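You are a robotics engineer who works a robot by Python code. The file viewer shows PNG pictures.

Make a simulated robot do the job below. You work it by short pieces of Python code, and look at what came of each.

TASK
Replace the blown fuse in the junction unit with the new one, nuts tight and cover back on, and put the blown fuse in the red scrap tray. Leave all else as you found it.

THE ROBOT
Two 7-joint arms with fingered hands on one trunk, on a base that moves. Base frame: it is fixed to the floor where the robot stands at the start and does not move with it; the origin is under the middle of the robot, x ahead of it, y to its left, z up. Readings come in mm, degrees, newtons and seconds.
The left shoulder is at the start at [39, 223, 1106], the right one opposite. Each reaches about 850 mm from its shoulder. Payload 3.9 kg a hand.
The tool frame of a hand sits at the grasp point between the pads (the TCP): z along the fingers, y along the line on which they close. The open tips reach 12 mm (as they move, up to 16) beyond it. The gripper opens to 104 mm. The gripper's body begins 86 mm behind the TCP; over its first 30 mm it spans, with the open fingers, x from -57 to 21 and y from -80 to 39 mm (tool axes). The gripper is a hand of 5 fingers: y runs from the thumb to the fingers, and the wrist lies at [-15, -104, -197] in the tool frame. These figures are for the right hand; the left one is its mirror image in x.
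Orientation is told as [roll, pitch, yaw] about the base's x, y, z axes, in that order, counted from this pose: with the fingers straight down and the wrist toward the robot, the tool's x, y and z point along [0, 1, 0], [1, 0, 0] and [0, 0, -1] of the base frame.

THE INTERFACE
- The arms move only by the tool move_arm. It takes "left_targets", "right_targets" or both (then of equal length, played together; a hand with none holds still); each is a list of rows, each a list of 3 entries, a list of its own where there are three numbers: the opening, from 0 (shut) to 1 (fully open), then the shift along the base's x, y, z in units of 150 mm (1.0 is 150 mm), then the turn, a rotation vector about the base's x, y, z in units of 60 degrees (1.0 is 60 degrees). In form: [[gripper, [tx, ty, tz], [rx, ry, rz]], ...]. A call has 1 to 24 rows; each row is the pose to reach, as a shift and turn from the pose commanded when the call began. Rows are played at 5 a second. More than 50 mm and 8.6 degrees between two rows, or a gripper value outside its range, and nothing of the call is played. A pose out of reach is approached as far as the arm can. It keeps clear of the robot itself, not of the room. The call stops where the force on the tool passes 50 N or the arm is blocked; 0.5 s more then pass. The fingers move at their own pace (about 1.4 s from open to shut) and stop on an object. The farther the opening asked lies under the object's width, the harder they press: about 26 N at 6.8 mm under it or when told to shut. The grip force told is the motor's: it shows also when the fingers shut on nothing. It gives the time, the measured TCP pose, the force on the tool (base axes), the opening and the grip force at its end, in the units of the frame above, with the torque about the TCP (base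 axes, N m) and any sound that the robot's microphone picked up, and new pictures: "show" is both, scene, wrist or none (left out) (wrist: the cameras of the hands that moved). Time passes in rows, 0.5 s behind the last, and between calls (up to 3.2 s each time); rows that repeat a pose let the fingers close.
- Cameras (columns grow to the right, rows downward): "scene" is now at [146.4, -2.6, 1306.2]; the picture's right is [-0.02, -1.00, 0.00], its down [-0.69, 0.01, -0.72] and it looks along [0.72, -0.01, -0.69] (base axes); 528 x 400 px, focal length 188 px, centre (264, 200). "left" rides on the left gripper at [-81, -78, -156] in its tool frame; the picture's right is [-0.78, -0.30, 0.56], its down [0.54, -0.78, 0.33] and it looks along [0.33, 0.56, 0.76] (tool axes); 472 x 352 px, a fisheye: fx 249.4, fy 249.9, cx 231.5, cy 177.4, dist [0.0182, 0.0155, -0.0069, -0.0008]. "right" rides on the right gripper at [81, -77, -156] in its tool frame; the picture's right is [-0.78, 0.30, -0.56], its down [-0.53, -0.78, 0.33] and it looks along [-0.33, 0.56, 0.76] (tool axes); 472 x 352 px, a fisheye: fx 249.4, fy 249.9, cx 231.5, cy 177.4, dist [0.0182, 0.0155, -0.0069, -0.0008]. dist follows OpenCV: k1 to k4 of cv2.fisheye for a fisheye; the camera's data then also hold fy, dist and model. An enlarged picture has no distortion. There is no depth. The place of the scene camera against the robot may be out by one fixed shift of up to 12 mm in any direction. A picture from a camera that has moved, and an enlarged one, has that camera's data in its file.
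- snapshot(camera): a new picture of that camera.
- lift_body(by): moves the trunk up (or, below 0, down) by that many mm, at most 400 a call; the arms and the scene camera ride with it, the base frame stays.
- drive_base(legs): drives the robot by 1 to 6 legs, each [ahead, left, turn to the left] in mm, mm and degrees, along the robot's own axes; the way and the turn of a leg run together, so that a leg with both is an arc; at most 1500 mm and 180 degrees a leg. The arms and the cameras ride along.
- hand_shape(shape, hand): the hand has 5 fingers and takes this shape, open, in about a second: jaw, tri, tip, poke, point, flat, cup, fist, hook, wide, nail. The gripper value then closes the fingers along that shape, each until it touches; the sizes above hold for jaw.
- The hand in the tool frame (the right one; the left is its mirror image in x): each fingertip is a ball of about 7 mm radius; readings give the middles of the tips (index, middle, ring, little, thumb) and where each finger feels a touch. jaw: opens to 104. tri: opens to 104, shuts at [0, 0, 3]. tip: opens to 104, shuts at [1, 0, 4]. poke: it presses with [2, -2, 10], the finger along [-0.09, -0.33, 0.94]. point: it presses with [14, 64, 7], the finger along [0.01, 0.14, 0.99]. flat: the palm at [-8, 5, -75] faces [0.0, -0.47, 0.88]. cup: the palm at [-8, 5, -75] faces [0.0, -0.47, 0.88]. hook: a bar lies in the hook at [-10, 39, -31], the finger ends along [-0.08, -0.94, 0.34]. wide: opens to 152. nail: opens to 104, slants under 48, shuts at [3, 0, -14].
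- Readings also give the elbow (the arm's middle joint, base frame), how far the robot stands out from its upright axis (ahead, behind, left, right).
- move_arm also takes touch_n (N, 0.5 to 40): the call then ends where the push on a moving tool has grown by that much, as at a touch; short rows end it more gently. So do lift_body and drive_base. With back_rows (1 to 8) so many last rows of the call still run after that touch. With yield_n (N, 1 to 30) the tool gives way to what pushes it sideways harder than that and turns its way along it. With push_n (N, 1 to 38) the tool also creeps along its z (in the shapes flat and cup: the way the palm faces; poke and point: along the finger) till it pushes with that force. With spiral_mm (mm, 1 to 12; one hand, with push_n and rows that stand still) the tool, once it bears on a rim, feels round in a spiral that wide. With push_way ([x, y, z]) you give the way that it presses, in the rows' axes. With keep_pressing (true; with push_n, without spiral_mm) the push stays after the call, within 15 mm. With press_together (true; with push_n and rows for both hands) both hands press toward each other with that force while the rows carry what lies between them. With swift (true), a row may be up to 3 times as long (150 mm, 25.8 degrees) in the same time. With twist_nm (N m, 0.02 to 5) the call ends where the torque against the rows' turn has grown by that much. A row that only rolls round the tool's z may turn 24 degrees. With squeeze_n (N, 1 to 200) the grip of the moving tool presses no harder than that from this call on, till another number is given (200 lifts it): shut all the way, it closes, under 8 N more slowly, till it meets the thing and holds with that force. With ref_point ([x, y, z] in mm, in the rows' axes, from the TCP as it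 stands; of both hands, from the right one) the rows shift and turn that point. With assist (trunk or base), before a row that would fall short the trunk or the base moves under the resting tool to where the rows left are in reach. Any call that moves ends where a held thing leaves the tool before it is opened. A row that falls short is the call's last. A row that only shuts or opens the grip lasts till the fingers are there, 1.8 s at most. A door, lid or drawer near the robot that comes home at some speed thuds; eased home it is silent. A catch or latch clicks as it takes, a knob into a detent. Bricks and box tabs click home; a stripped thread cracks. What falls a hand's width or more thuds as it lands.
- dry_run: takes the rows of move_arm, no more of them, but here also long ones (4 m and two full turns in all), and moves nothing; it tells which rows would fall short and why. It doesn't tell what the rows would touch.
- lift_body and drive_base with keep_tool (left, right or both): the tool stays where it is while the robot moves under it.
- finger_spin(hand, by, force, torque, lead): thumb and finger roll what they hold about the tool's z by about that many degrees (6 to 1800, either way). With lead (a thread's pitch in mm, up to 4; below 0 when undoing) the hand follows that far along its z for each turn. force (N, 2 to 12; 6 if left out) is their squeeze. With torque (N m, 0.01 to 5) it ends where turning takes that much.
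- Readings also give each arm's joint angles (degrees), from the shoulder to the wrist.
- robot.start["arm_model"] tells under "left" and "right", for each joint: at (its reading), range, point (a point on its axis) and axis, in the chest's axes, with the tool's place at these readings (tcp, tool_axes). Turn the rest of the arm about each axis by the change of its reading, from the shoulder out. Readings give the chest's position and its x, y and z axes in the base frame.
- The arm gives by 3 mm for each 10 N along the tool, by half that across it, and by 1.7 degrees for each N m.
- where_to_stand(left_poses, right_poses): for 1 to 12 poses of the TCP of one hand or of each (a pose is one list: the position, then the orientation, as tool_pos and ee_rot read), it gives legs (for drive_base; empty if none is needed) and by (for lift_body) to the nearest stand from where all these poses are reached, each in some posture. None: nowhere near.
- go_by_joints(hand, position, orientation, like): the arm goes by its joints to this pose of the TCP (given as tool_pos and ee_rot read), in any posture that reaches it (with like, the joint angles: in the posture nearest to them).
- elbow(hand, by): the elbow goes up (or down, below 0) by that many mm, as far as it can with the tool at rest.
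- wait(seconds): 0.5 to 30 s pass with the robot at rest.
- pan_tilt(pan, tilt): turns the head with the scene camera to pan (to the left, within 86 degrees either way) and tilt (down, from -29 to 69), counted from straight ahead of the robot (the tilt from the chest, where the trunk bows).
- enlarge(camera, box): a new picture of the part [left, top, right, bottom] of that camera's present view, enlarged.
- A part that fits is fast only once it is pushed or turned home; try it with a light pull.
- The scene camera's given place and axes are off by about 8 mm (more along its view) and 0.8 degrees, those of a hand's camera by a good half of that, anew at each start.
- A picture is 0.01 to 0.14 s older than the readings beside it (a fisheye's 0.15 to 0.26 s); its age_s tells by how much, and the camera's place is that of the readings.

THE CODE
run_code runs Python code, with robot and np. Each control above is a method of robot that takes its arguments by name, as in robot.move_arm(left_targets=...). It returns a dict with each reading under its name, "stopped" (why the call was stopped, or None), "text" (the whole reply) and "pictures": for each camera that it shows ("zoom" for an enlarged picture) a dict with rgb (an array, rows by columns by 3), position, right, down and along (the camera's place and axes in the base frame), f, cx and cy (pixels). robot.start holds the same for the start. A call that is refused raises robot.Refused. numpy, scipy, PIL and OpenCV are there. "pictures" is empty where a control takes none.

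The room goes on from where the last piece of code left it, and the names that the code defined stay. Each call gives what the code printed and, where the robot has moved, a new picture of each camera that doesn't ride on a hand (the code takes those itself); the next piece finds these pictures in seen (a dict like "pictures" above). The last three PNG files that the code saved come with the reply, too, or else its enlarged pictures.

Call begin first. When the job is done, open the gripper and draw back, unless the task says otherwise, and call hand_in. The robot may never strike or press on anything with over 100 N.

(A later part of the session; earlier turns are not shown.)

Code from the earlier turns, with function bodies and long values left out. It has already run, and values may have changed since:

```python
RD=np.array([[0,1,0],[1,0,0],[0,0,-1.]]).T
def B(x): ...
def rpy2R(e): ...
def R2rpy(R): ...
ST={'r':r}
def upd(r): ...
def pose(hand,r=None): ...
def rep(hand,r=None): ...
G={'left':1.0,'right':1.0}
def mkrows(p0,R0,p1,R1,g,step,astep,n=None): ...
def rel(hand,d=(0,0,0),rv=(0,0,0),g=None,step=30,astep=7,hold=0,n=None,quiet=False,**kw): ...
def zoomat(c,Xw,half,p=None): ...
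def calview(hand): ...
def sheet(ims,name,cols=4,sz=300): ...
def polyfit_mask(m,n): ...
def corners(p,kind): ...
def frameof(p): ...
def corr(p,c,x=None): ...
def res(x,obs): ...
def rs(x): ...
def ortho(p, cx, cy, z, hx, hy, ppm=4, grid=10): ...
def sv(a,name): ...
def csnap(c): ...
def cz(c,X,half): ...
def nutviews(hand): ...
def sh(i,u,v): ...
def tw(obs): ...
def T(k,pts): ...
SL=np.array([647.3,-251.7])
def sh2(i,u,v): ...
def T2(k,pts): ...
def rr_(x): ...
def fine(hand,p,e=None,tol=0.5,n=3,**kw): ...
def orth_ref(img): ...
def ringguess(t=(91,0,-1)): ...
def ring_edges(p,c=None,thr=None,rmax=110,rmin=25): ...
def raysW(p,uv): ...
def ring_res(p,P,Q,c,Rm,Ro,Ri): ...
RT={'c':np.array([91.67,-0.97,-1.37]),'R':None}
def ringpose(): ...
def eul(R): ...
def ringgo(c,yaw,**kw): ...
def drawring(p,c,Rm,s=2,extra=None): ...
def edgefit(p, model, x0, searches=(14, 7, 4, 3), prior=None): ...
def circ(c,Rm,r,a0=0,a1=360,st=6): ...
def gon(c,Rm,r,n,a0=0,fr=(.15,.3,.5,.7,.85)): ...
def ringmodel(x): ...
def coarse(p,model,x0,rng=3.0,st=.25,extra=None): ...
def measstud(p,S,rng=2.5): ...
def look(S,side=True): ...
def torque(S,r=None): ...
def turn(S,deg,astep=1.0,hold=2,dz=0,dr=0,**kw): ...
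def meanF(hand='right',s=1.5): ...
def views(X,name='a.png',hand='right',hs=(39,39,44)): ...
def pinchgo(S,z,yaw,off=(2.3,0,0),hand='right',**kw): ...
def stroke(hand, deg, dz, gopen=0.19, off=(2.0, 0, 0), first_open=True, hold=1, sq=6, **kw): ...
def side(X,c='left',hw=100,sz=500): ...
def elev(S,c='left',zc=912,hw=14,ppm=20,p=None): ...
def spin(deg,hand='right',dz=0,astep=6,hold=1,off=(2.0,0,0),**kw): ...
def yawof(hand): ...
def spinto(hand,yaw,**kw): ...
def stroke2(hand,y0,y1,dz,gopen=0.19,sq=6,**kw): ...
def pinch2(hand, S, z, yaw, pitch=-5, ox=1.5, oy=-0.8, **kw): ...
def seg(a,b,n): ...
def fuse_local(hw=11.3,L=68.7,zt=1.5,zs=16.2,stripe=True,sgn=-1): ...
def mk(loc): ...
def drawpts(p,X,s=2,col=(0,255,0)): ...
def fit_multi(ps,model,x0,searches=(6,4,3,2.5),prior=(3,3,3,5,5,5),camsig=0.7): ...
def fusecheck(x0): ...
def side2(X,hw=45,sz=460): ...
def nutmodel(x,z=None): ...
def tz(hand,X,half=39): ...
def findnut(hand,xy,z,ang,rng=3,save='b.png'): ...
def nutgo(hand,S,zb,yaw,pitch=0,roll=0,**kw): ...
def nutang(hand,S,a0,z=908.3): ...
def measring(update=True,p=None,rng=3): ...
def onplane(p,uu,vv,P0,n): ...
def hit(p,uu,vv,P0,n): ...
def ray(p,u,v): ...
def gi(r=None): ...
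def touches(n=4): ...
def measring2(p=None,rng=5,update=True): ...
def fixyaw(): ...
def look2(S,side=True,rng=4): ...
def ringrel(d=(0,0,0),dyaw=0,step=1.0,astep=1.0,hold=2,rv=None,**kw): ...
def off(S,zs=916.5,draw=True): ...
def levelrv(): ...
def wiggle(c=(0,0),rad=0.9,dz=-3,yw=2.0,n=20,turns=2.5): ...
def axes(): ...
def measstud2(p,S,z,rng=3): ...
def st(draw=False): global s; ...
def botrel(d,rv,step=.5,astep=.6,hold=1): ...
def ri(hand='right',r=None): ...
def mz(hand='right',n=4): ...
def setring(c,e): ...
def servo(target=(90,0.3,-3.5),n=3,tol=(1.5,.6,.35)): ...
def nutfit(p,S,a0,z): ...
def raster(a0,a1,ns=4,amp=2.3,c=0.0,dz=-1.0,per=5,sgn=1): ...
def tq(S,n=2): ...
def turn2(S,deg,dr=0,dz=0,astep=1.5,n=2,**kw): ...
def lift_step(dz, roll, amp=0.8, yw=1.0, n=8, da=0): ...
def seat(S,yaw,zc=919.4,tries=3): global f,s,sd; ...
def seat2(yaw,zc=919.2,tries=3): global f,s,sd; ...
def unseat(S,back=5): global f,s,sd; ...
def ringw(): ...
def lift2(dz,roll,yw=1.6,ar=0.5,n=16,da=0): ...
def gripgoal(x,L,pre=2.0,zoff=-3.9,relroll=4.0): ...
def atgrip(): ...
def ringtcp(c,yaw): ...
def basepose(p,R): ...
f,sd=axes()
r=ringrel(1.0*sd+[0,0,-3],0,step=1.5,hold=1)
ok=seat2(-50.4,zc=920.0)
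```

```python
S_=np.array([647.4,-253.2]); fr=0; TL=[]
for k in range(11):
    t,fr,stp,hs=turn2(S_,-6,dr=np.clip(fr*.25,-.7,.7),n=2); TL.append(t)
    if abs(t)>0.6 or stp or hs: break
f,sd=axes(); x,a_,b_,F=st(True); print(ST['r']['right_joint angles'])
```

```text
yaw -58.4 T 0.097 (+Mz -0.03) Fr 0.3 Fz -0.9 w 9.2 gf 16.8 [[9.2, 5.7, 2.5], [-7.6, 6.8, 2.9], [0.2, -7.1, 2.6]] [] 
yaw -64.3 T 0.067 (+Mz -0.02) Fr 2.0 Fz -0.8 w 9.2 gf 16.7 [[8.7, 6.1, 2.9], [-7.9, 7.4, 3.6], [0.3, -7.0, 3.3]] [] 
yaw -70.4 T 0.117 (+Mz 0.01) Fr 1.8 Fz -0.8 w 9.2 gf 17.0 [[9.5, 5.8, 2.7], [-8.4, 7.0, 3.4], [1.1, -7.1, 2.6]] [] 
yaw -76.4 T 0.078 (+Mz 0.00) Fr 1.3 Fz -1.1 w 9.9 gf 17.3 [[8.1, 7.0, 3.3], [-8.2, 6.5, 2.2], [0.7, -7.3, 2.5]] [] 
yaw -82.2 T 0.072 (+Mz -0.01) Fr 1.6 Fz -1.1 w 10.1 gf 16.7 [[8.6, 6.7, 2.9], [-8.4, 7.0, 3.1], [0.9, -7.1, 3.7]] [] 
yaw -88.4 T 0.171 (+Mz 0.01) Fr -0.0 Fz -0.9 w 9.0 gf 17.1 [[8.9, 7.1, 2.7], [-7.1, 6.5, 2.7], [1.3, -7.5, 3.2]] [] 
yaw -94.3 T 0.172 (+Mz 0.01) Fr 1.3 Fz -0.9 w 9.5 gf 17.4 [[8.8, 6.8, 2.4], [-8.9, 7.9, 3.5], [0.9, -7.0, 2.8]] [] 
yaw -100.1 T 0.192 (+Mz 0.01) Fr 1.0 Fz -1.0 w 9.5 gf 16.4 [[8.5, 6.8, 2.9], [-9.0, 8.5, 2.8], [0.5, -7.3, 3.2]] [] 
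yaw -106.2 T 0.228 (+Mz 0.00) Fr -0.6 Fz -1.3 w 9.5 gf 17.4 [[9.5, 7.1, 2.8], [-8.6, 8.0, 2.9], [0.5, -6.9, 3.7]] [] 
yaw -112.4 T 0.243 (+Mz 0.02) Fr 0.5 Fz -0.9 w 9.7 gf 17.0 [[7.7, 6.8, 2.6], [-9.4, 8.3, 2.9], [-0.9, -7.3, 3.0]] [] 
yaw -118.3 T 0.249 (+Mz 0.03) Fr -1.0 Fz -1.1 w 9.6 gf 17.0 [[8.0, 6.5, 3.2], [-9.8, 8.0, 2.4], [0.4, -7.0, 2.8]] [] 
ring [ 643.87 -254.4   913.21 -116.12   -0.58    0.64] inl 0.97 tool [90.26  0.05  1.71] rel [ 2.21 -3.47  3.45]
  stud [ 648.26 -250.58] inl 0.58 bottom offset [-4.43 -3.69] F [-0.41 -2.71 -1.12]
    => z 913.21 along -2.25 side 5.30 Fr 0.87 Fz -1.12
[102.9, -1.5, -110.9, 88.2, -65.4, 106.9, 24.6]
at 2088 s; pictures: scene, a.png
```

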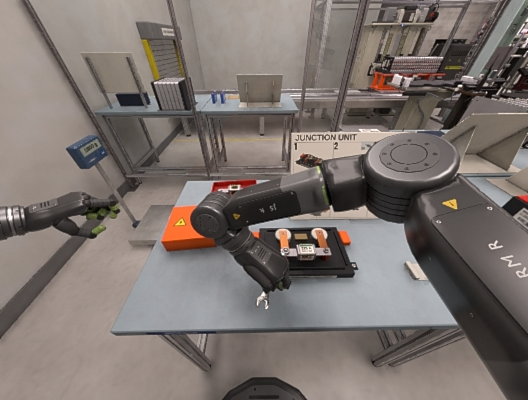

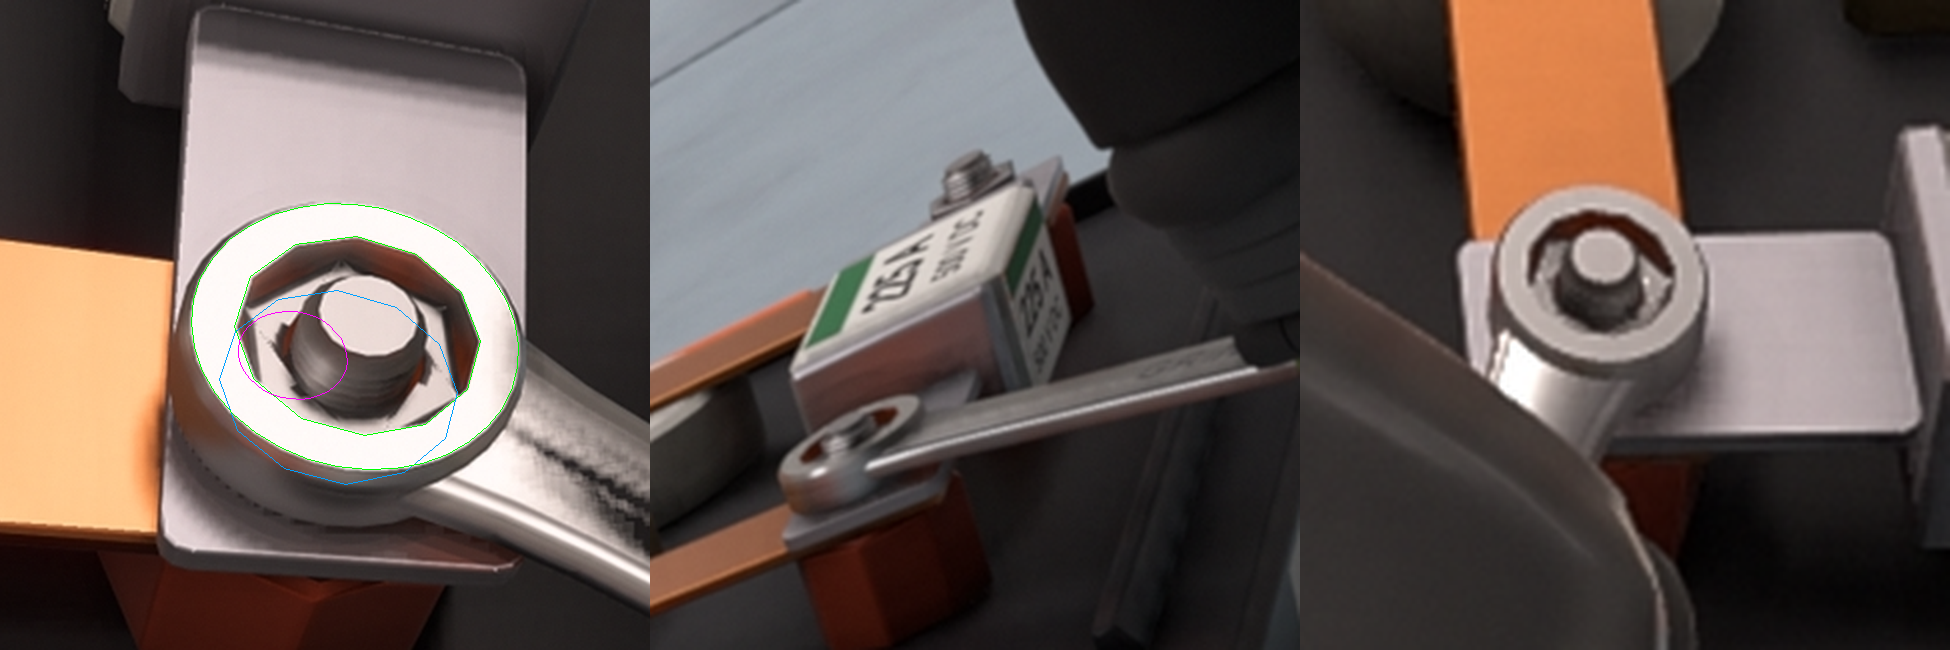

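```python
def ringcentre():
    upd(robot.wait(seconds=.5)); p,x=measring2(rng=3); return x
S_=x[:2].copy()
for k in range(10):
    t,fr,stp,hs=turn2(S_,-5.8,dr=np.clip(fr*.25,-.7,.7),n=2); TL.append(t)
    if abs(t)>0.8 or stp or hs: break
    if k%3==2:
        x=ringcentre(); S_=x[:2].copy(); e=eul(RD@RT['R'])
        if not -7<e[1]<1.5: print('pivot'); break
f,sd=axes(); s=S_.copy(); x,a_,b_,F=st(True); print(ST['r']['right_joint angles'])
```

```text
yaw -124.0 T 0.254 (+Mz 0.06) Fr -0.7 Fz -0.9 w 9.6 gf 17.3 [[8.0, 7.0, 2.9], [-9.3, 8.2, 2.8], [-0.7, -7.4, 3.1]] [] 
yaw -130.0 T 0.293 (+Mz 0.01) Fr 0.2 Fz -1.5 w 9.6 gf 17.1 [[7.9, 6.8, 2.8], [-10.0, 8.5, 2.9], [0.5, -7.3, 3.2]] [] 
yaw -135.5 T 0.366 (+Mz 0.03) Fr 0.9 Fz -1.0 w 9.6 gf 17.4 [[7.9, 7.3, 2.6], [-9.9, 8.5, 3.2], [0.4, -7.5, 3.0]] [] 
ring [ 643.73 -252.84  912.55 -132.94   -0.88    0.74] inl 0.88 tool [89.4   0.06  1.84] rel [ 2.61 -3.96  3.48]
yaw -141.5 T 0.417 (+Mz 0.01) Fr 0.8 Fz -1.5 w 9.6 gf 17.1 [[8.6, 6.8, 2.8], [-9.5, 8.0, 2.1], [0.5, -5.5, 3.3]] [] 
yaw -147.2 T 0.387 (+Mz 0.02) Fr 0.4 Fz -0.6 w 9.6 gf 17.3 [[8.1, 6.9, 3.1], [-9.9, 8.3, 3.0], [0.0, -6.1, 2.5]] [] 
yaw -152.9 T 0.439 (+Mz 0.00) Fr 0.2 Fz -0.6 w 9.6 gf 17.1 [[7.7, 7.1, 3.6], [-9.5, 8.0, 3.4], [0.6, -6.2, 2.5]] [] 
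ring [ 645.28 -252.8   912.72 -149.36   -0.38    0.56] inl 0.89 tool [89.76 -0.22  1.16] rel [ 3.56 -3.22  3.35]
yaw -159.0 T 0.452 (+Mz 0.03) Fr 0.9 Fz -2.0 w 9.7 gf 16.9 [[7.1, 6.6, 3.8], [-9.3, 7.9, 2.9], [0.2, -7.3, 3.2]] [] 
yaw -164.8 T 0.513 (+Mz 0.02) Fr -0.7 Fz -1.2 w 9.6 gf 17.3 [[6.9, 7.2, 2.7], [-8.3, 7.6, 3.1], [-0.1, -5.6, 3.0]] [] 
yaw -170.4 T 0.544 (+Mz 0.04) Fr -0.6 Fz -0.9 w 9.7 gf 16.7 [[6.6, 7.1, 3.7], [-9.5, 8.1, 3.2], [-0.6, -6.1, 2.7]] [] 
ring [ 641.87 -252.03  911.13 -167.17   -0.93   -0.33] inl 0.91 tool [89.98 -0.28  2.42] rel [ 3.27 -3.88  2.54]
yaw -176.1 T 0.586 (+Mz 0.04) Fr -0.3 Fz -0.4 w 9.7 gf 16.5 [[7.0, 6.8, 3.2], [-9.2, 7.7, 2.8], [0.4, -6.0, 3.5]] [] 
ring [ 641.9  -252.87  912.67 -173.36   -0.72   -0.75] inl 0.96 tool [90.51 -0.48  2.96] rel [ 2.78 -3.78  2.1 ]
  stud [ 642.34 -252.74] inl 0.98 bottom offset [-0.57 -0.03] F [-6.89 -0.83 -0.33]
    => z 912.67 along -0.04 side 0.57 Fr -0.03 Fz -0.33
[90.9, -4.9, -98.3, 49.7, -56.8, 109.5, 54.8]
at 2114 s; pictures: scene, a.png
```

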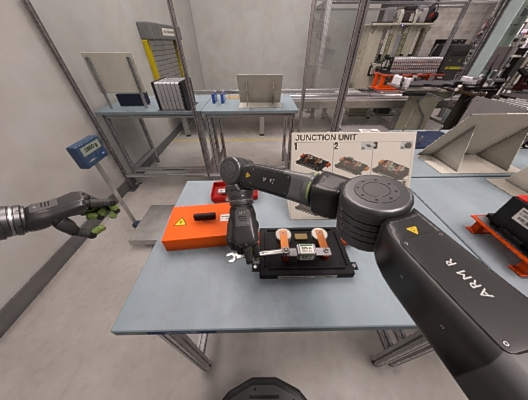

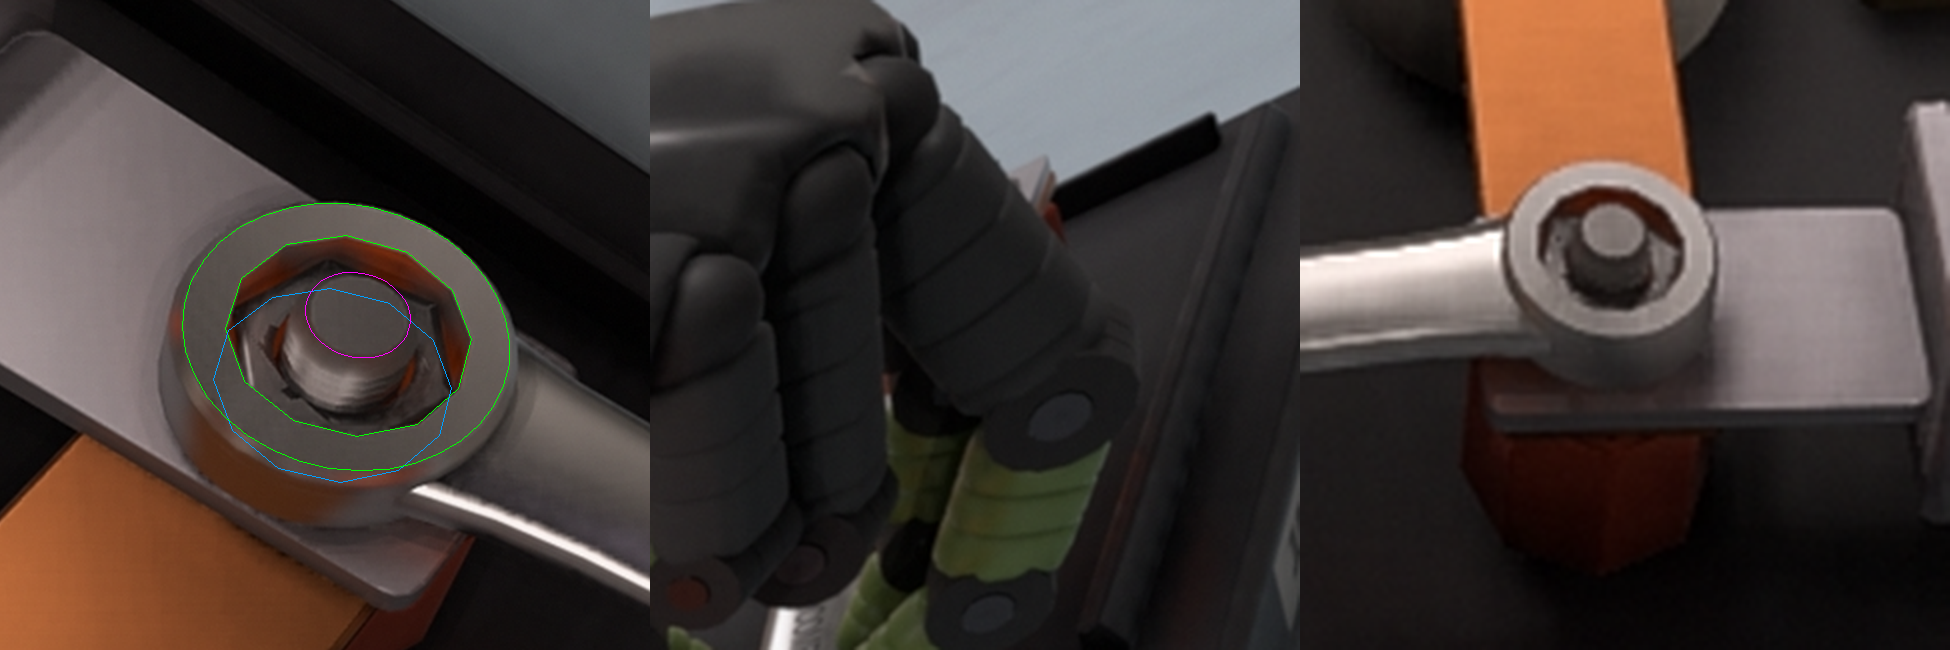

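```python
def center_play(S,target):
    t,fr,stp,hs=turn2(S,target-ringcentre()[3]-0.5)
    for k in range(4):
        x=ringcentre(); d=target-x[3]
        if abs(d)<1.3 and abs(fr)<0.6: break
        t,fr,stp,hs=turn2(x[:2],np.clip(d*.8,-3,3) if abs(d)>=1.3 else 0.01,dr=np.clip(fr*.25,-.7,.7))
    return x
def try_lift(z0,n=2):
    global f,sd,s
    f,sd=axes()
    for k in range(n):
        r=lift2(3.0 if k==0 else 1.5,1.0 if k==0 else 0.7,yw=1.2,ar=0.35)
        if r['stopped']: gi(r); return False
        x=ringcentre(); e=eul(RD@RT['R']); gi()
        if x[2]>z0+2.5: break
        if e[1]<-7.5: print('pivot limit'); return False
    if x[2]<=z0+2.5: return False
    for k in range(3):
        if x[2]>z0+7.5: break
        r=lift2(3.5,0,yw=0.8,ar=0.2,n=8)
        if r['stopped']: gi(r); return False
        x=ringcentre(); e=eul(RD@RT['R']); gi()
        if e[1]<-7.5: print('pivot limit'); return False
    return x[2]>z0+7.5
x=center_play(S_,-167.7); z0=x[2]
ok=try_lift(z0); print(ok)
s=ringpose()[0][:2].copy(); x,a_,b_,F=st(True)
```

```text
ring [ 641.86 -252.86  912.58 -172.71   -0.52   -0.9 ] inl 0.95 tool [90.49 -0.44  3.06] rel [ 3.42 -3.56  1.98]
yaw -172.0 T 0.052 (+Mz -0.03) Fr 2.0 Fz -0.6 w 10.1 gf 17.1 [[8.1, 7.3, 3.0], [-8.9, 7.0, 1.9], [0.4, -6.7, 2.7]] [] 
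ring [ 642.88 -251.1   910.64 -170.8    -0.54   -1.37] inl 0.88 tool [89.83  1.47  3.2 ] rel [ 1.22 -3.79  1.1 ]
yaw -169.5 T 0.016 (+Mz -0.03) Fr 2.4 Fz -0.3 w 10.1 gf 16.6 [[8.9, 5.9, 2.7], [-9.7, 6.5, 3.4], [0.0, -6.6, 2.6]] [] 
ring [ 642.67 -251.97  912.57 -168.17   -0.22   -1.37] inl 0.90 tool [89.75  1.46  2.66] rel [ 1.34 -3.46  1.21]
yaw -169.5 T 0.028 (+Mz -0.01) Fr 1.4 Fz -0.6 w 10.1 gf 16.8 [[8.9, 6.2, 3.7], [-7.6, 7.7, 2.5], [-0.5, -6.5, 2.9]] [] 
ring [ 643.12 -252.31  912.29 -167.79   -0.03   -1.17] inl 0.88 tool [90.13  1.29  2.86] rel [ 1.71 -3.26  1.43]
yaw -169.4 T 0.007 (+Mz 0.01) Fr 0.3 Fz -0.6 w 10.0 gf 16.6 [[9.0, 5.7, 2.6], [-9.2, 7.2, 2.8], [0.4, -7.5, 3.7]] [] 
ring [ 642.85 -251.74  912.68 -167.44   -0.07   -1.82] inl 0.86 tool [90.39  1.61  2.7 ] rel [ 1.96 -3.29  0.69]
ring [ 642.85 -252.19  915.03 -168.5    -1.56   -1.36] inl 0.88 tool [90.63  0.55  5.3 ] rel [ 1.18 -5.8   1.33]
stop None w 10.1 gf 16.6 [[9.2, 10.6, 3.6], [-9.0, 11.8, 2.9], [-0.3, -12.0, 3.1]] ['right_touch: [[8.7, 5.5, 2.8], [-9.1, 7.5, 2.7], -, -, [-0.2, -6.7, 3.4]]']
ring [ 643.05 -252.02  917.22 -168.71   -0.11   -0.94] inl 0.84 tool [90.47  0.94  5.46] rel [ 0.9  -4.97  1.53]
stop None w 9.2 gf 16.7 [[9.5, 10.7, 3.5], [-9.0, 11.8, 2.9], [-0.3, -12.0, 3.1]] ['right_touch: [[9.0, 5.7, 3.2], [-9.3, 7.1, 3.7], -, -, [0.1, -6.7, 2.9]]']
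ring [ 645.63 -250.35  924.2  -167.2     2.26   -0.93] inl 0.88 tool [90.43 -2.39  0.93] rel [ 2.3  -2.73  1.88]
stop None w 8.5 gf 16.1 [[9.8, 10.0, 2.9], [-7.5, 13.0, 4.4], [-0.3, -12.0, 3.1]] ['right_touch: [[9.4, 5.7, 3.5], [-8.1, 7.3, 4.2], -, -, [0.9, -6.8, 3.2]]']
True
ring [ 645.67 -250.24  924.23 -166.46    2.31   -1.23] inl 0.89 tool [90.34 -2.44  0.89] rel [ 3.04 -2.65  1.63]
  stud [ 643.43 -250.6 ] inl 0.80 bottom offset [ 2.14 -0.03] F [-0.13  0.34 -0.91]
    => z 924.23 along 0.50 side -2.08 Fr -0.36 Fz -0.91
at 2135 s; pictures: scene, a.png
```

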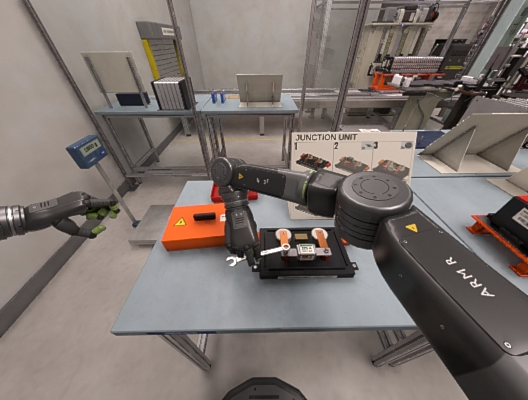

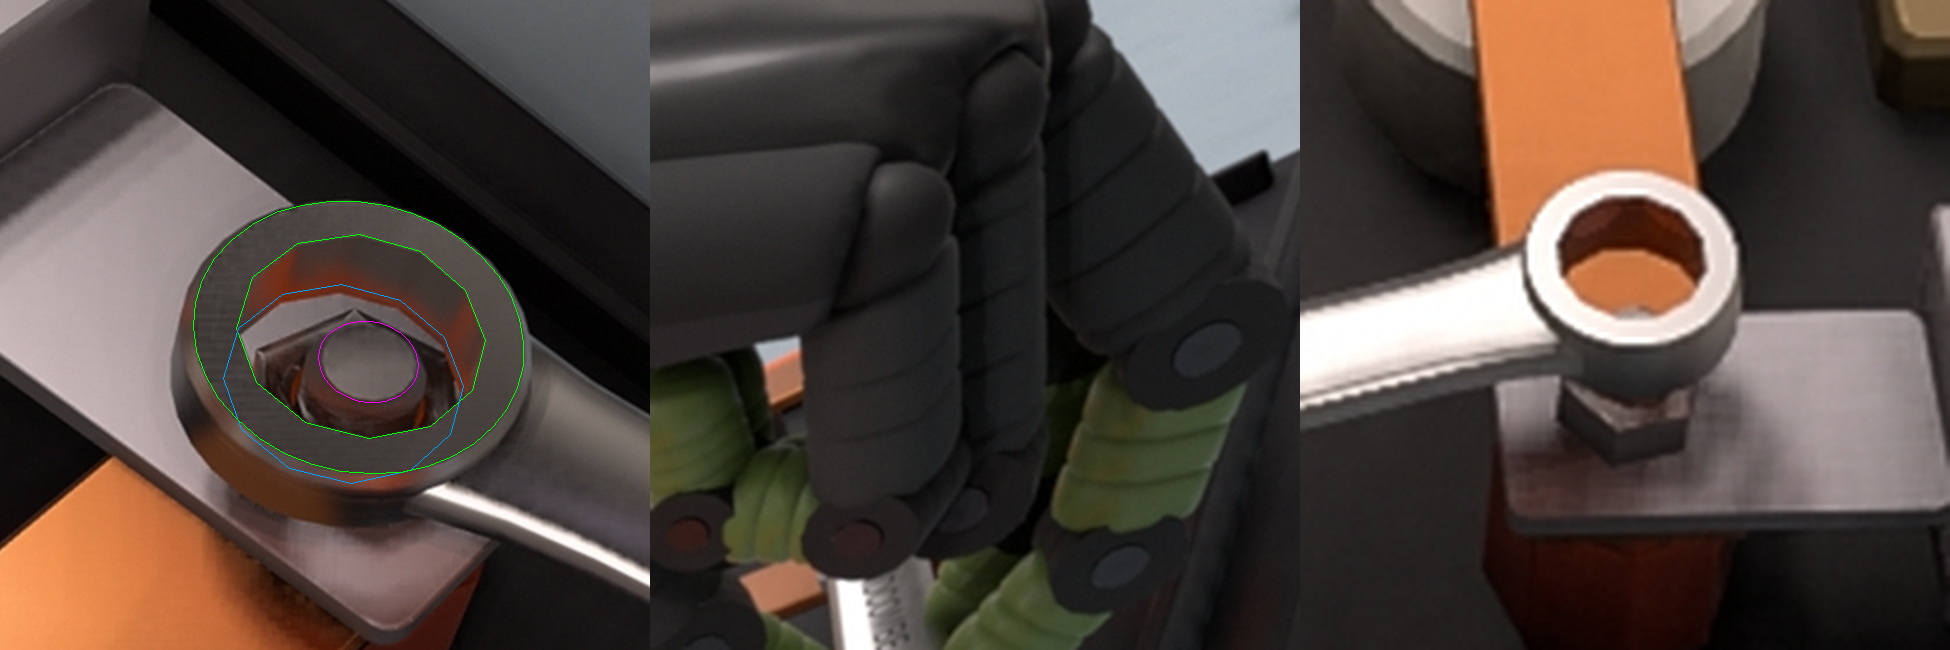

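```python
r=ringrel([0,0,9],0,step=3,hold=0)
r=ringrel([0,0,0],59,astep=5,hold=0); gi()
if not r['stopped']:
    r=ringgo([630,-255,931],-107.5,step=5,astep=2,hold=2,quiet=True); gi()
    x=ringcentre()
    q=tz('right',np.array([644.5,-254,910.])); xn=nutfit(q,[644.5,-254],42.5,910.4); s,q_=measstud2(q,xn[:2],916.5); print(s,q_)
    sv(ortho(q,*xn[:2],910.4,12,12,20,5),'b.png')
```

```text
stop None w 9.8 gf 17.1 [[8.9, 11.6, 4.0], [-7.8, 11.8, 3.4], [-0.3, -12.0, 3.1]] ['right_touch: [[8.3, 7.4, 4.3], [-8.1, 7.1, 3.2], -, -, [-0.3, -7.6, 3.5]]']
stop None w 9.8 gf 17.5 [[8.9, 11.6, 4.0], [-7.8, 11.8, 3.4], [-0.3, -12.0, 3.1]] ['right_touch: [[8.0, 7.3, 4.3], [-8.0, 6.7, 3.0], -, -, [0.6, -6.8, 2.6]]']
ring [ 627.31 -258.6   927.31 -108.56   -4.1     0.49] inl 0.90 tool [89.85  0.37  5.64] rel [ 2.06 -6.74  2.19]
nut [ 645.03 -254.49   44.07] q 0.76
[ 645.09 -254.26] 1.0
at 2141 s; pictures: scene, b.png
```

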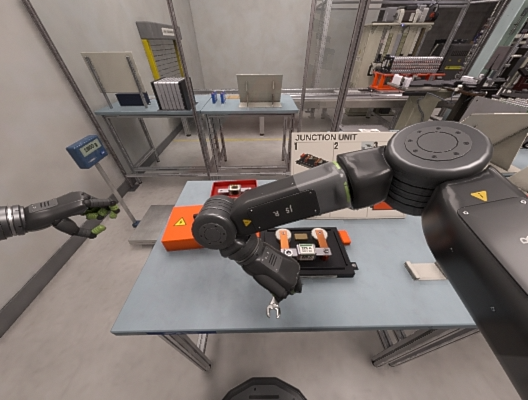

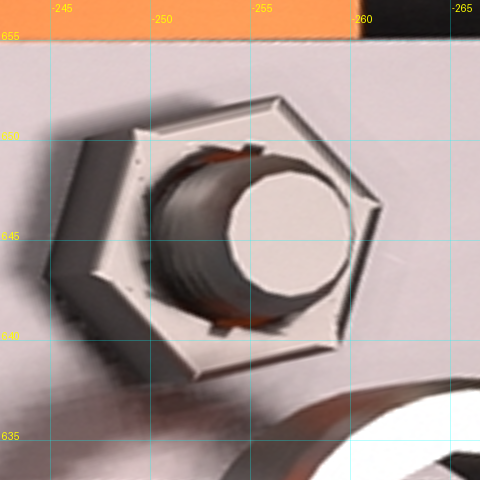

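```python
r=rel('right',[0,0,5],step=3,quiet=True)
r=ringgo([645.1,-254.3,930],-106,step=4,astep=2,hold=1,quiet=True)
x=ringcentre()
r=ringrel([645.1-x[0],-254.3-x[1],924-x[2]],0,step=2,hold=1); f,sd=axes(); gi()
s=np.array([645.1,-254.3]); x,a_,b_,F=st(True)
if max(abs(a_),abs(b_))<3:
    ok=seat2(-106,zc=919.3); print(ok)
```

```text
ring [ 643.21 -256.95  928.92 -106.27    0.28    0.24] inl 0.98 tool [89.71  0.72  6.2 ] rel [ 1.83 -6.37  2.05]
stop None w 9.7 gf 17.1 [[8.9, 11.6, 4.0], [-7.8, 11.8, 3.4], [-0.3, -12.0, 3.1]] ['right_touch: [[7.6, 6.5, 4.0], [-8.4, 7.0, 3.4], -, -, [0.1, -7.8, 3.0]]']
ring [ 645.96 -254.41  926.45 -107.      1.14    0.63] inl 0.97 tool [89.92  1.82  4.82] rel [ 1.07 -5.53  2.35]
  stud [ 644.58 -254.86] inl 0.47 bottom offset [1.57 0.49] F [-0.28 -0.23 -0.88]
    => z 926.45 along 1.37 side -0.91 Fr -0.20 Fz -0.88
ring [ 645.92 -254.24  926.71 -108.46    1.16    0.79] inl 0.91 tool [89.86  1.68  4.55] rel [-0.4  -5.55  2.34]
  stud [ 644.5  -254.85] inl 0.40 bottom offset [1.62 0.67] F [-0.12  0.14 -0.9 ]
    => z 926.71 along 1.35 side -1.11 Fr -0.16 Fz -0.90
ring [ 645.25 -255.03  920.25 -105.64    2.35   -0.12] inl 0.88 tool [90.22  1.42  0.61] rel [ 0.15 -3.24  2.5 ]
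  stud [ 645.43 -254.09] inl 1.00 bottom offset [ 0.16 -1.06] F [-0.25 -0.15 -0.4 ]
    => z 920.25 along 0.46 side 0.96 Fr -0.20 Fz -0.40
ring [ 645.87 -254.57  914.86 -105.35    0.31   -0.36] inl 0.88 tool [90.34  1.04  4.52] rel [ 0.53 -5.27  2.29]
  stud [ 645.97 -253.95] inl 1.00 bottom offset [-0.07 -0.68] F [ 0.81  0.21 -0.78]
    => z 914.86 along 0.13 side 0.67 Fr 0.71 Fz -0.78
ring [ 645.37 -253.43  915.7  -104.92    0.92   -0.63] inl 0.96 tool [90.44  1.45  3.81] rel [ 0.94 -4.63  2.06]
  stud [ 645.57 -253.36] inl 1.00 bottom offset [-0.08 -0.2 ] F [ 0.76  0.26 -0.81]
    => z 915.70 along -0.02 side 0.22 Fr 0.66 Fz -0.81
stop None w 9.3 gf 17.0 [[8.9, 11.6, 4.0], [-9.0, 12.3, 3.0], [-0.3, -12.0, 3.1]] ['right_touch: [[8.0, 7.2, 4.3], [-10.1, 7.6, 3.5], -, -, [0.0, -7.3, 3.9]]']
True
at 2156 s; pictures: scene, a.png
```

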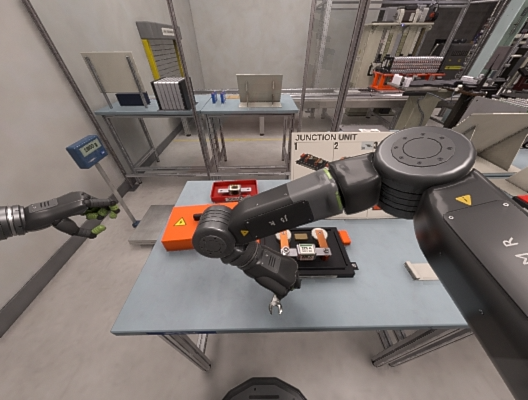

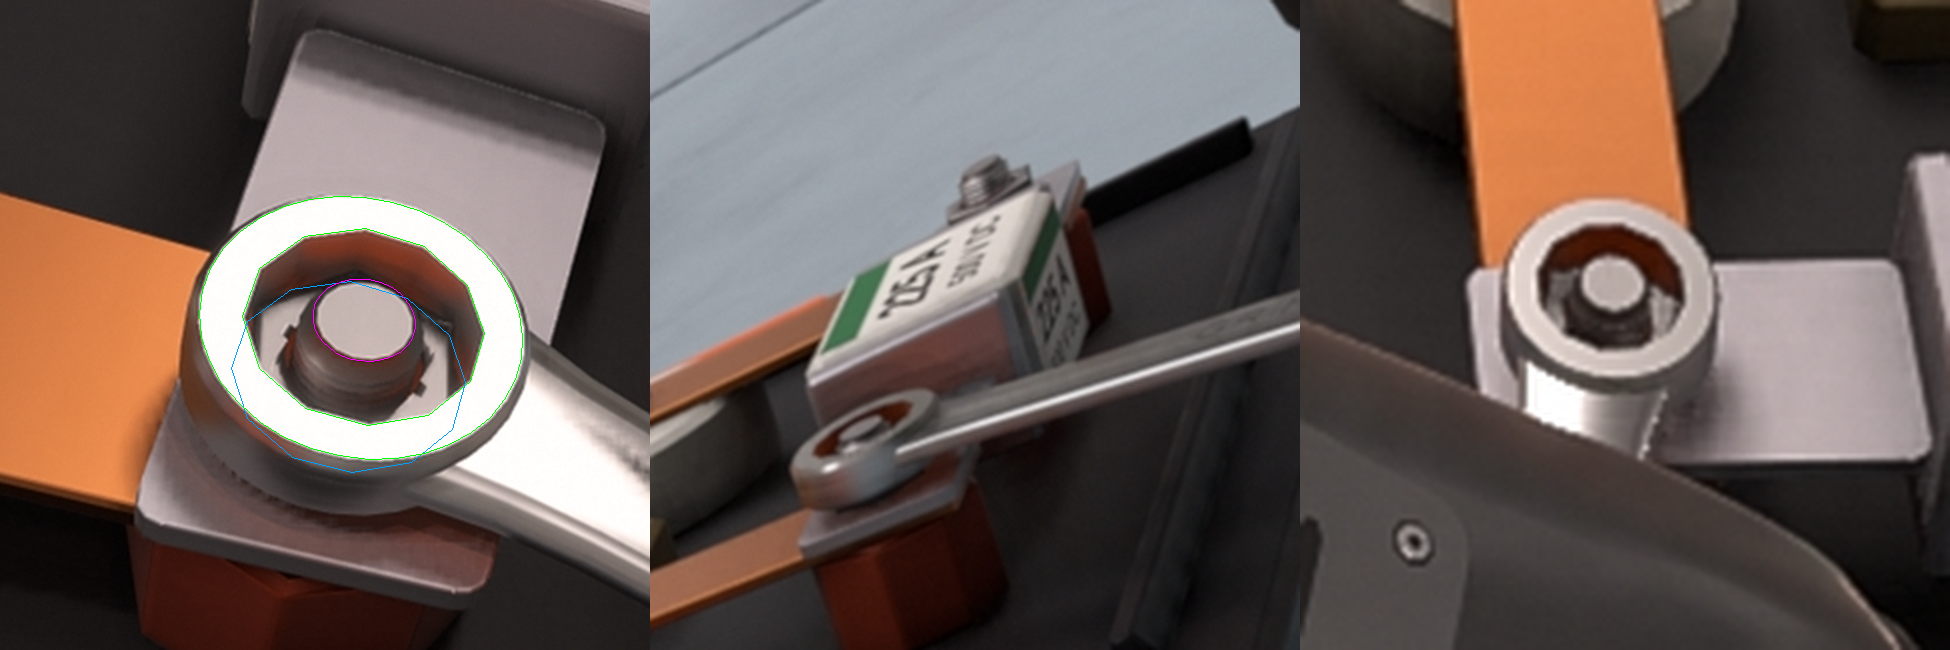

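```python
r=ringrel([0,0,-1.2],0,step=.8,hold=0)
S_=np.array([645.2,-253.8]); fr=0; t=0
for k in range(22):
    t,fr,stp,hs=turn2(S_,-4 if t<0.8 else -2,dr=np.clip(fr*.25,-.7,.7),n=2); TL.append(t)
    if abs(t)>1.2 or stp or hs or yawof('right')<-176: break
    if k%4==3:
        x=ringcentre(); S_=x[:2].copy(); e=eul(RD@RT['R'])
        if not -7.5<e[1]<1.5: print('pivot'); break
f,sd=axes(); s=S_.copy(); x,a_,b_,F=st(True)
```

```text
yaw -110.1 T 0.022 (+Mz -0.03) Fr -0.2 Fz -0.3 w 9.4 gf 17.7 [[9.7, 6.6, 3.9], [-8.4, 6.7, 3.1], [-0.5, -7.1, 3.6]] [] 
yaw -114.2 T 0.341 (+Mz -0.03) Fr 0.3 Fz 0.1 w 8.8 gf 16.7 [[9.5, 7.0, 4.2], [-8.3, 7.5, 2.8], [-0.2, -5.6, 3.0]] [] 
yaw -117.8 T 0.528 (+Mz 0.03) Fr 0.3 Fz 0.4 w 9.0 gf 16.7 [[9.5, 7.2, 4.6], [-10.0, 9.3, 3.5], [1.7, -5.7, 2.7]] [] 
yaw -121.8 T 0.520 (+Mz 0.06) Fr 0.5 Fz 0.8 w 9.0 gf 17.2 [[8.9, 7.3, 4.6], [-10.5, 8.6, 4.6], [1.6, -6.5, 2.8]] [] 
ring [ 644.57 -254.18  912.32 -118.74    0.1     0.41] inl 0.90 tool [89.59 -1.38  4.66] rel [ 3.06 -5.33  3.81]
yaw -126.2 T 0.676 (+Mz 0.03) Fr -0.4 Fz 0.6 w 10.2 gf 16.9 [[7.8, 6.6, 2.2], [-9.3, 8.6, 2.8], [0.6, -5.9, 3.0]] [] 
yaw -129.9 T 0.654 (+Mz 0.05) Fr 0.2 Fz 0.5 w 10.3 gf 16.8 [[8.4, 6.4, 2.2], [-8.7, 8.5, 3.6], [-0.5, -6.0, 3.0]] [] 
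yaw -133.8 T 0.679 (+Mz 0.04) Fr -0.6 Fz -0.1 w 9.6 gf 16.9 [[8.0, 7.1, 3.3], [-10.0, 9.2, 3.6], [-0.1, -5.8, 3.1]] [] 
yaw -137.6 T 0.695 (+Mz 0.05) Fr -0.4 Fz 1.1 w 10.0 gf 17.5 [[8.1, 7.3, 3.3], [-9.8, 8.8, 2.3], [-0.7, -6.1, 2.9]] [] 
ring [ 644.07 -252.2   914.4  -134.     -0.46    0.92] inl 0.84 tool [89.23 -1.4   4.41] rel [ 3.63 -5.97  4.08]
yaw -141.6 T 0.759 (+Mz 0.03) Fr -0.6 Fz -0.1 w 10.1 gf 16.9 [[7.9, 6.6, 3.6], [-10.4, 9.3, 3.1], [0.6, -5.5, 2.6]] [] 
yaw -146.1 T 0.928 (+Mz 0.06) Fr -1.2 Fz 0.7 w 10.6 gf 17.0 [[6.5, 7.7, 3.7], [-9.1, 9.2, 3.4], [0.0, -4.7, 3.1]] [] 
yaw -147.9 T 1.272 (+Mz 0.09) Fr -1.3 Fz 0.3 w 10.7 gf 17.0 [[7.5, 8.7, 4.2], [-9.6, 11.1, 4.0], [0.2, -4.6, 3.1]] [] 
ring [ 642.54 -253.57  911.59 -141.84   -0.55   -0.02] inl 0.82 tool [89.23 -3.57  5.38] rel [ 6.12 -6.22  3.4 ]
  stud [ 643.18 -252.81] inl 1.00 bottom offset [-0.69 -0.7 ] F [-10.85  -9.08   0.43]
    => z 911.59 along 0.17 side 0.97 Fr 1.04 Fz 0.43
at 2182 s; pictures: scene, a.png
```

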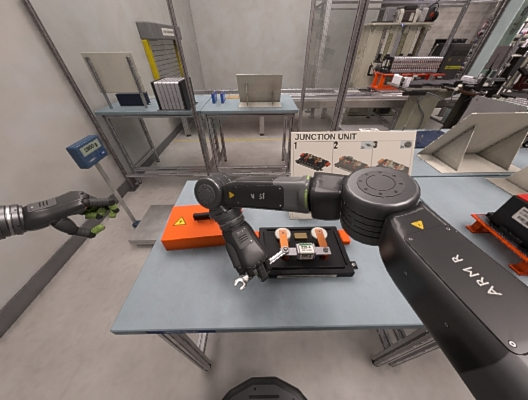

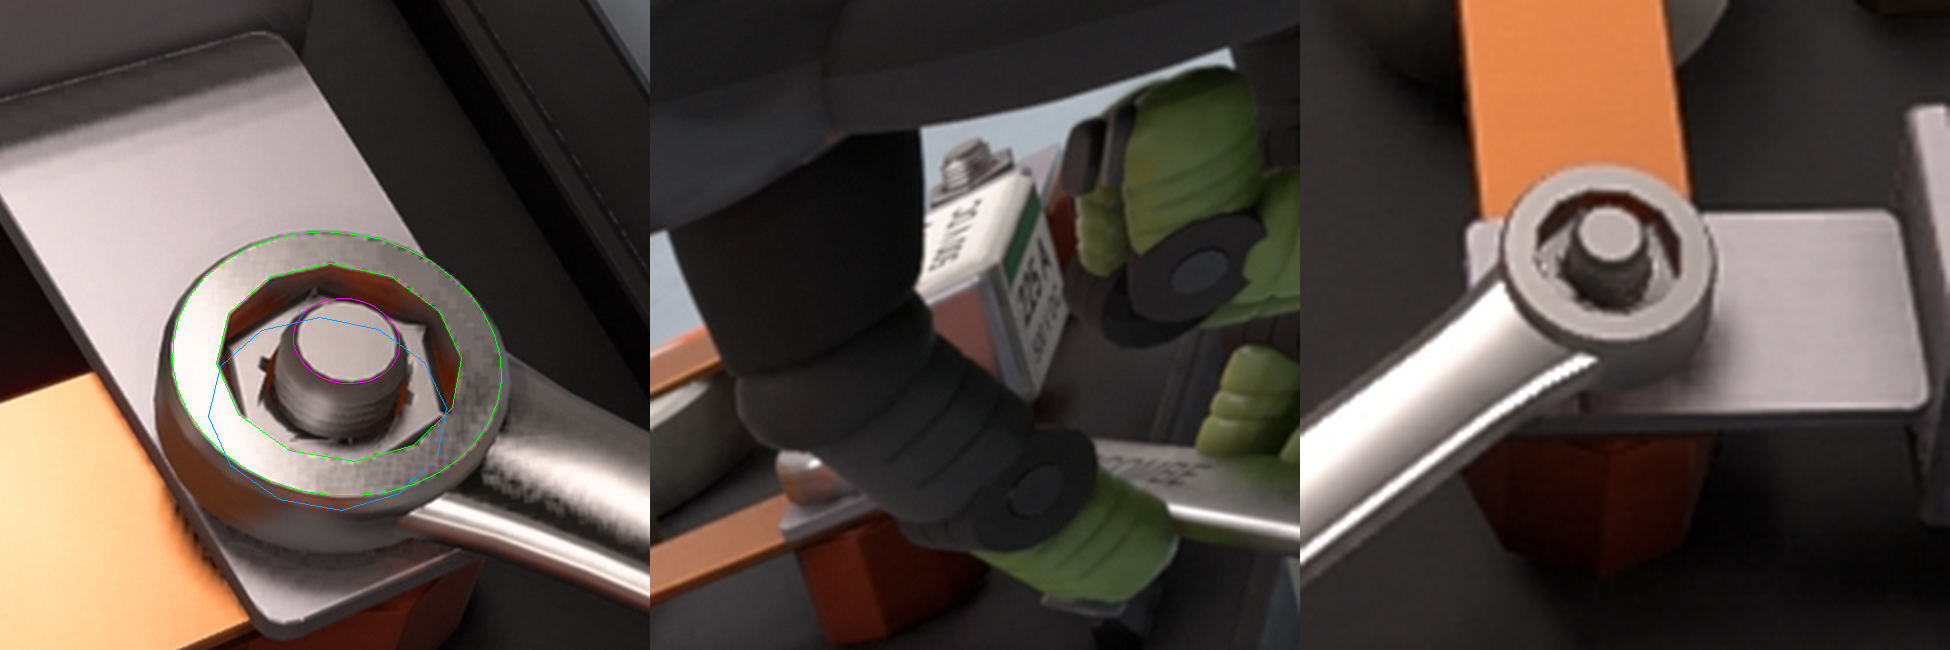

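```python
S_=np.array([643.0,-253.2])
t,fr,stp,hs=turn2(S_,-1.1,n=2)
x=ringcentre()
t,fr,stp,hs=turn2(S_,5,dr=np.clip(fr*.25,-.7,.7))
x=center_play(S_,-136.5); gi()
f,sd=axes(); s=x[:2].copy(); x,a_,b_,F=st(True)
```

```text
yaw -148.8 T 1.474 (+Mz 0.11) Fr -2.8 Fz -0.2 w 11.2 gf 16.5 [[7.0, 8.9, 4.4], [-6.6, 10.9, 2.5], [1.4, -3.2, 2.0]] [] 
ring [ 643.38 -253.48  913.72 -141.7    -0.77    0.44] inl 0.84 tool [90.21 -4.89  5.  ] rel [ 7.27 -6.03  4.24]
yaw -144.1 T 0.579 (+Mz 0.06) Fr 1.7 Fz 0.1 w 11.7 gf 17.0 [[6.9, 7.6, 2.5], [-9.7, 7.7, 2.1], [-0.2, -6.2, 3.0]] [] 
ring [ 642.66 -253.78  911.91 -141.22   -0.38    0.01] inl 0.85 tool [89.17 -0.43  5.46] rel [ 2.91 -6.13  3.11]
yaw -140.0 T 0.050 (+Mz 0.01) Fr 2.3 Fz -0.4 w 10.7 gf 17.0 [[7.5, 4.4, 3.2], [-7.7, 6.1, 1.9], [0.5, -8.8, 2.4]] [] 
ring [ 644.33 -252.42  913.8  -138.98   -0.24   -0.33] inl 0.96 tool [89.27  0.53  4.61] rel [ 1.04 -5.88  2.67]
yaw -137.8 T 0.001 (+Mz 0.03) Fr 0.7 Fz -0.5 w 10.1 gf 17.3 [[8.5, 6.2, 2.7], [-8.9, 5.8, 2.5], [0.3, -8.1, 3.1]] [] 
ring [ 644.14 -253.82  913.83 -137.09    0.22   -1.46] inl 0.92 tool [89.71  1.62  4.58] rel [ 0.7  -5.45  1.51]
yaw -137.8 T 0.005 (+Mz 0.00) Fr 0.3 Fz -0.7 w 10.3 gf 17.0 [[8.2, 5.9, 3.1], [-9.1, 5.9, 2.2], [-0.1, -7.4, 2.7]] [] 
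ring [ 644.07 -253.71  913.78 -137.04    0.15   -1.59] inl 0.90 tool [89.6   1.37  4.5 ] rel [ 0.75 -5.51  1.39]
stop None w 10.3 gf 16.8 [[8.2, 10.0, 2.7], [-7.2, 10.1, 2.8], [0.2, -13.8, 3.6]] ['right_touch: [[7.8, 5.9, 2.7], [-9.3, 5.9, 2.9], -, -, [-0.7, -8.3, 3.4]]']
ring [ 644.2  -253.54  914.14 -135.9    -0.08   -1.47] inl 0.88 tool [89.6   1.19  4.13] rel [ 1.91 -5.68  1.61]
  stud [ 643.86 -253.98] inl 1.00 bottom offset [0.17 0.3 ] F [-0.5  -0.27 -0.62]
    => z 914.14 along -0.10 side -0.33 Fr -0.15 Fz -0.62
at 2195 s; pictures: scene, a.png
```

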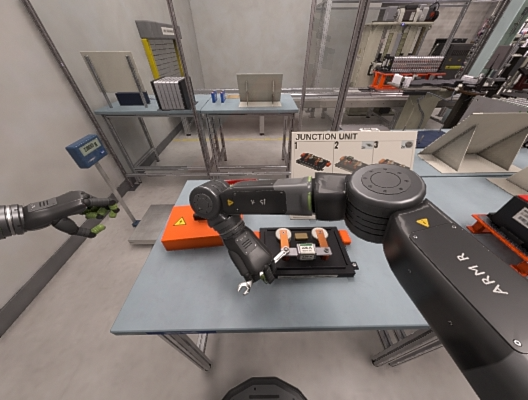

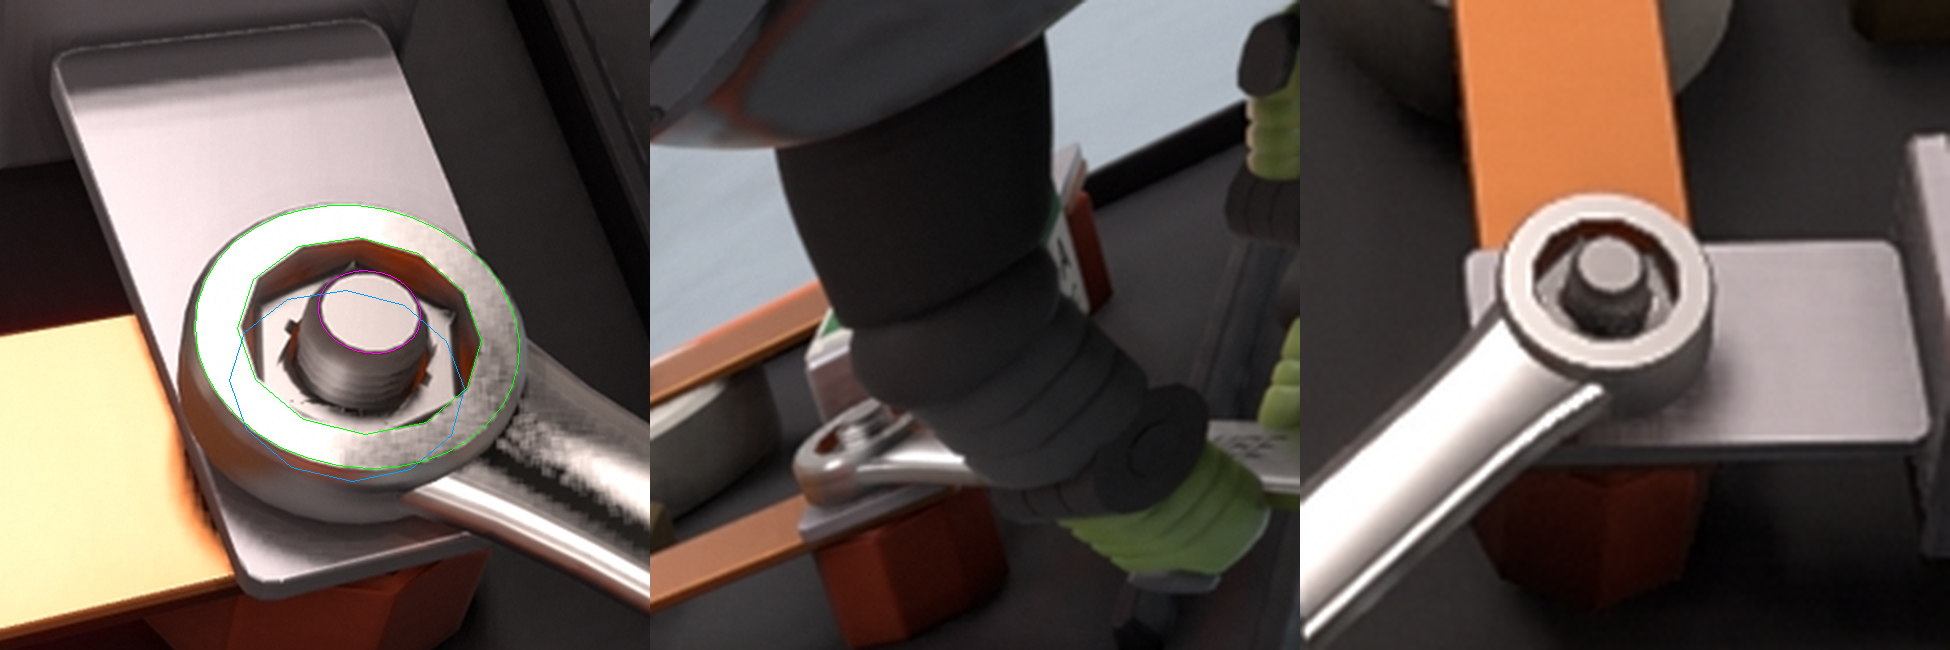

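```python
z0=913.8
f,sd=axes()
r=lift2(2.5,0.5,yw=1.2,ar=0.35); gi(r)
x=ringcentre(); e=eul(RD@RT['R']); gi()
if not r['stopped'] and x[2]>z0+1.5 and e[1]>-8.5:
    for k in range(3):
        if x[2]>z0+7.5: break
        r=lift2(3.0,0,yw=0.9,ar=0.25,n=8)
        if r['stopped']: gi(r); break
        x=ringcentre(); e=eul(RD@RT['R']); gi()
        if e[1]<-8.5: print('pivot limit'); break
s=ringpose()[0][:2].copy(); x,a_,b_,F=st(True)
```

```text
stop None w 8.7 gf 16.5 [[8.6, 9.8, 3.8], [-7.2, 10.1, 2.8], [0.2, -13.8, 3.6]] ['right_touch: [[8.2, 6.0, 3.7], [-9.3, 5.5, 3.3], -, -, [-0.6, -7.9, 2.8]]']
ring [ 643.71 -253.2   914.41 -137.5    -1.07   -1.79] inl 0.98 tool [89.16  1.36  7.33] rel [ 0.56 -7.44  0.88]
stop None w 8.7 gf 16.9 [[8.6, 9.8, 3.8], [-7.2, 10.1, 2.8], [0.2, -13.8, 3.6]] ['right_touch: [[8.5, 6.4, 3.9], [-8.5, 7.1, 3.3], -, -, [0.3, -8.0, 2.7]]']
ring [ 643.78 -253.23  914.4  -137.19   -1.14   -1.86] inl 0.88 tool [89.22  1.32  7.35] rel [ 0.86 -7.5   0.83]
  stud [ 643.28 -253.68] inl 1.00 bottom offset [0.17 0.39] F [-1.35  1.11 -1.  ]
    => z 914.40 along -0.15 side -0.39 Fr -1.74 Fz -1.00
at 2199 s; pictures: scene, a.png
```

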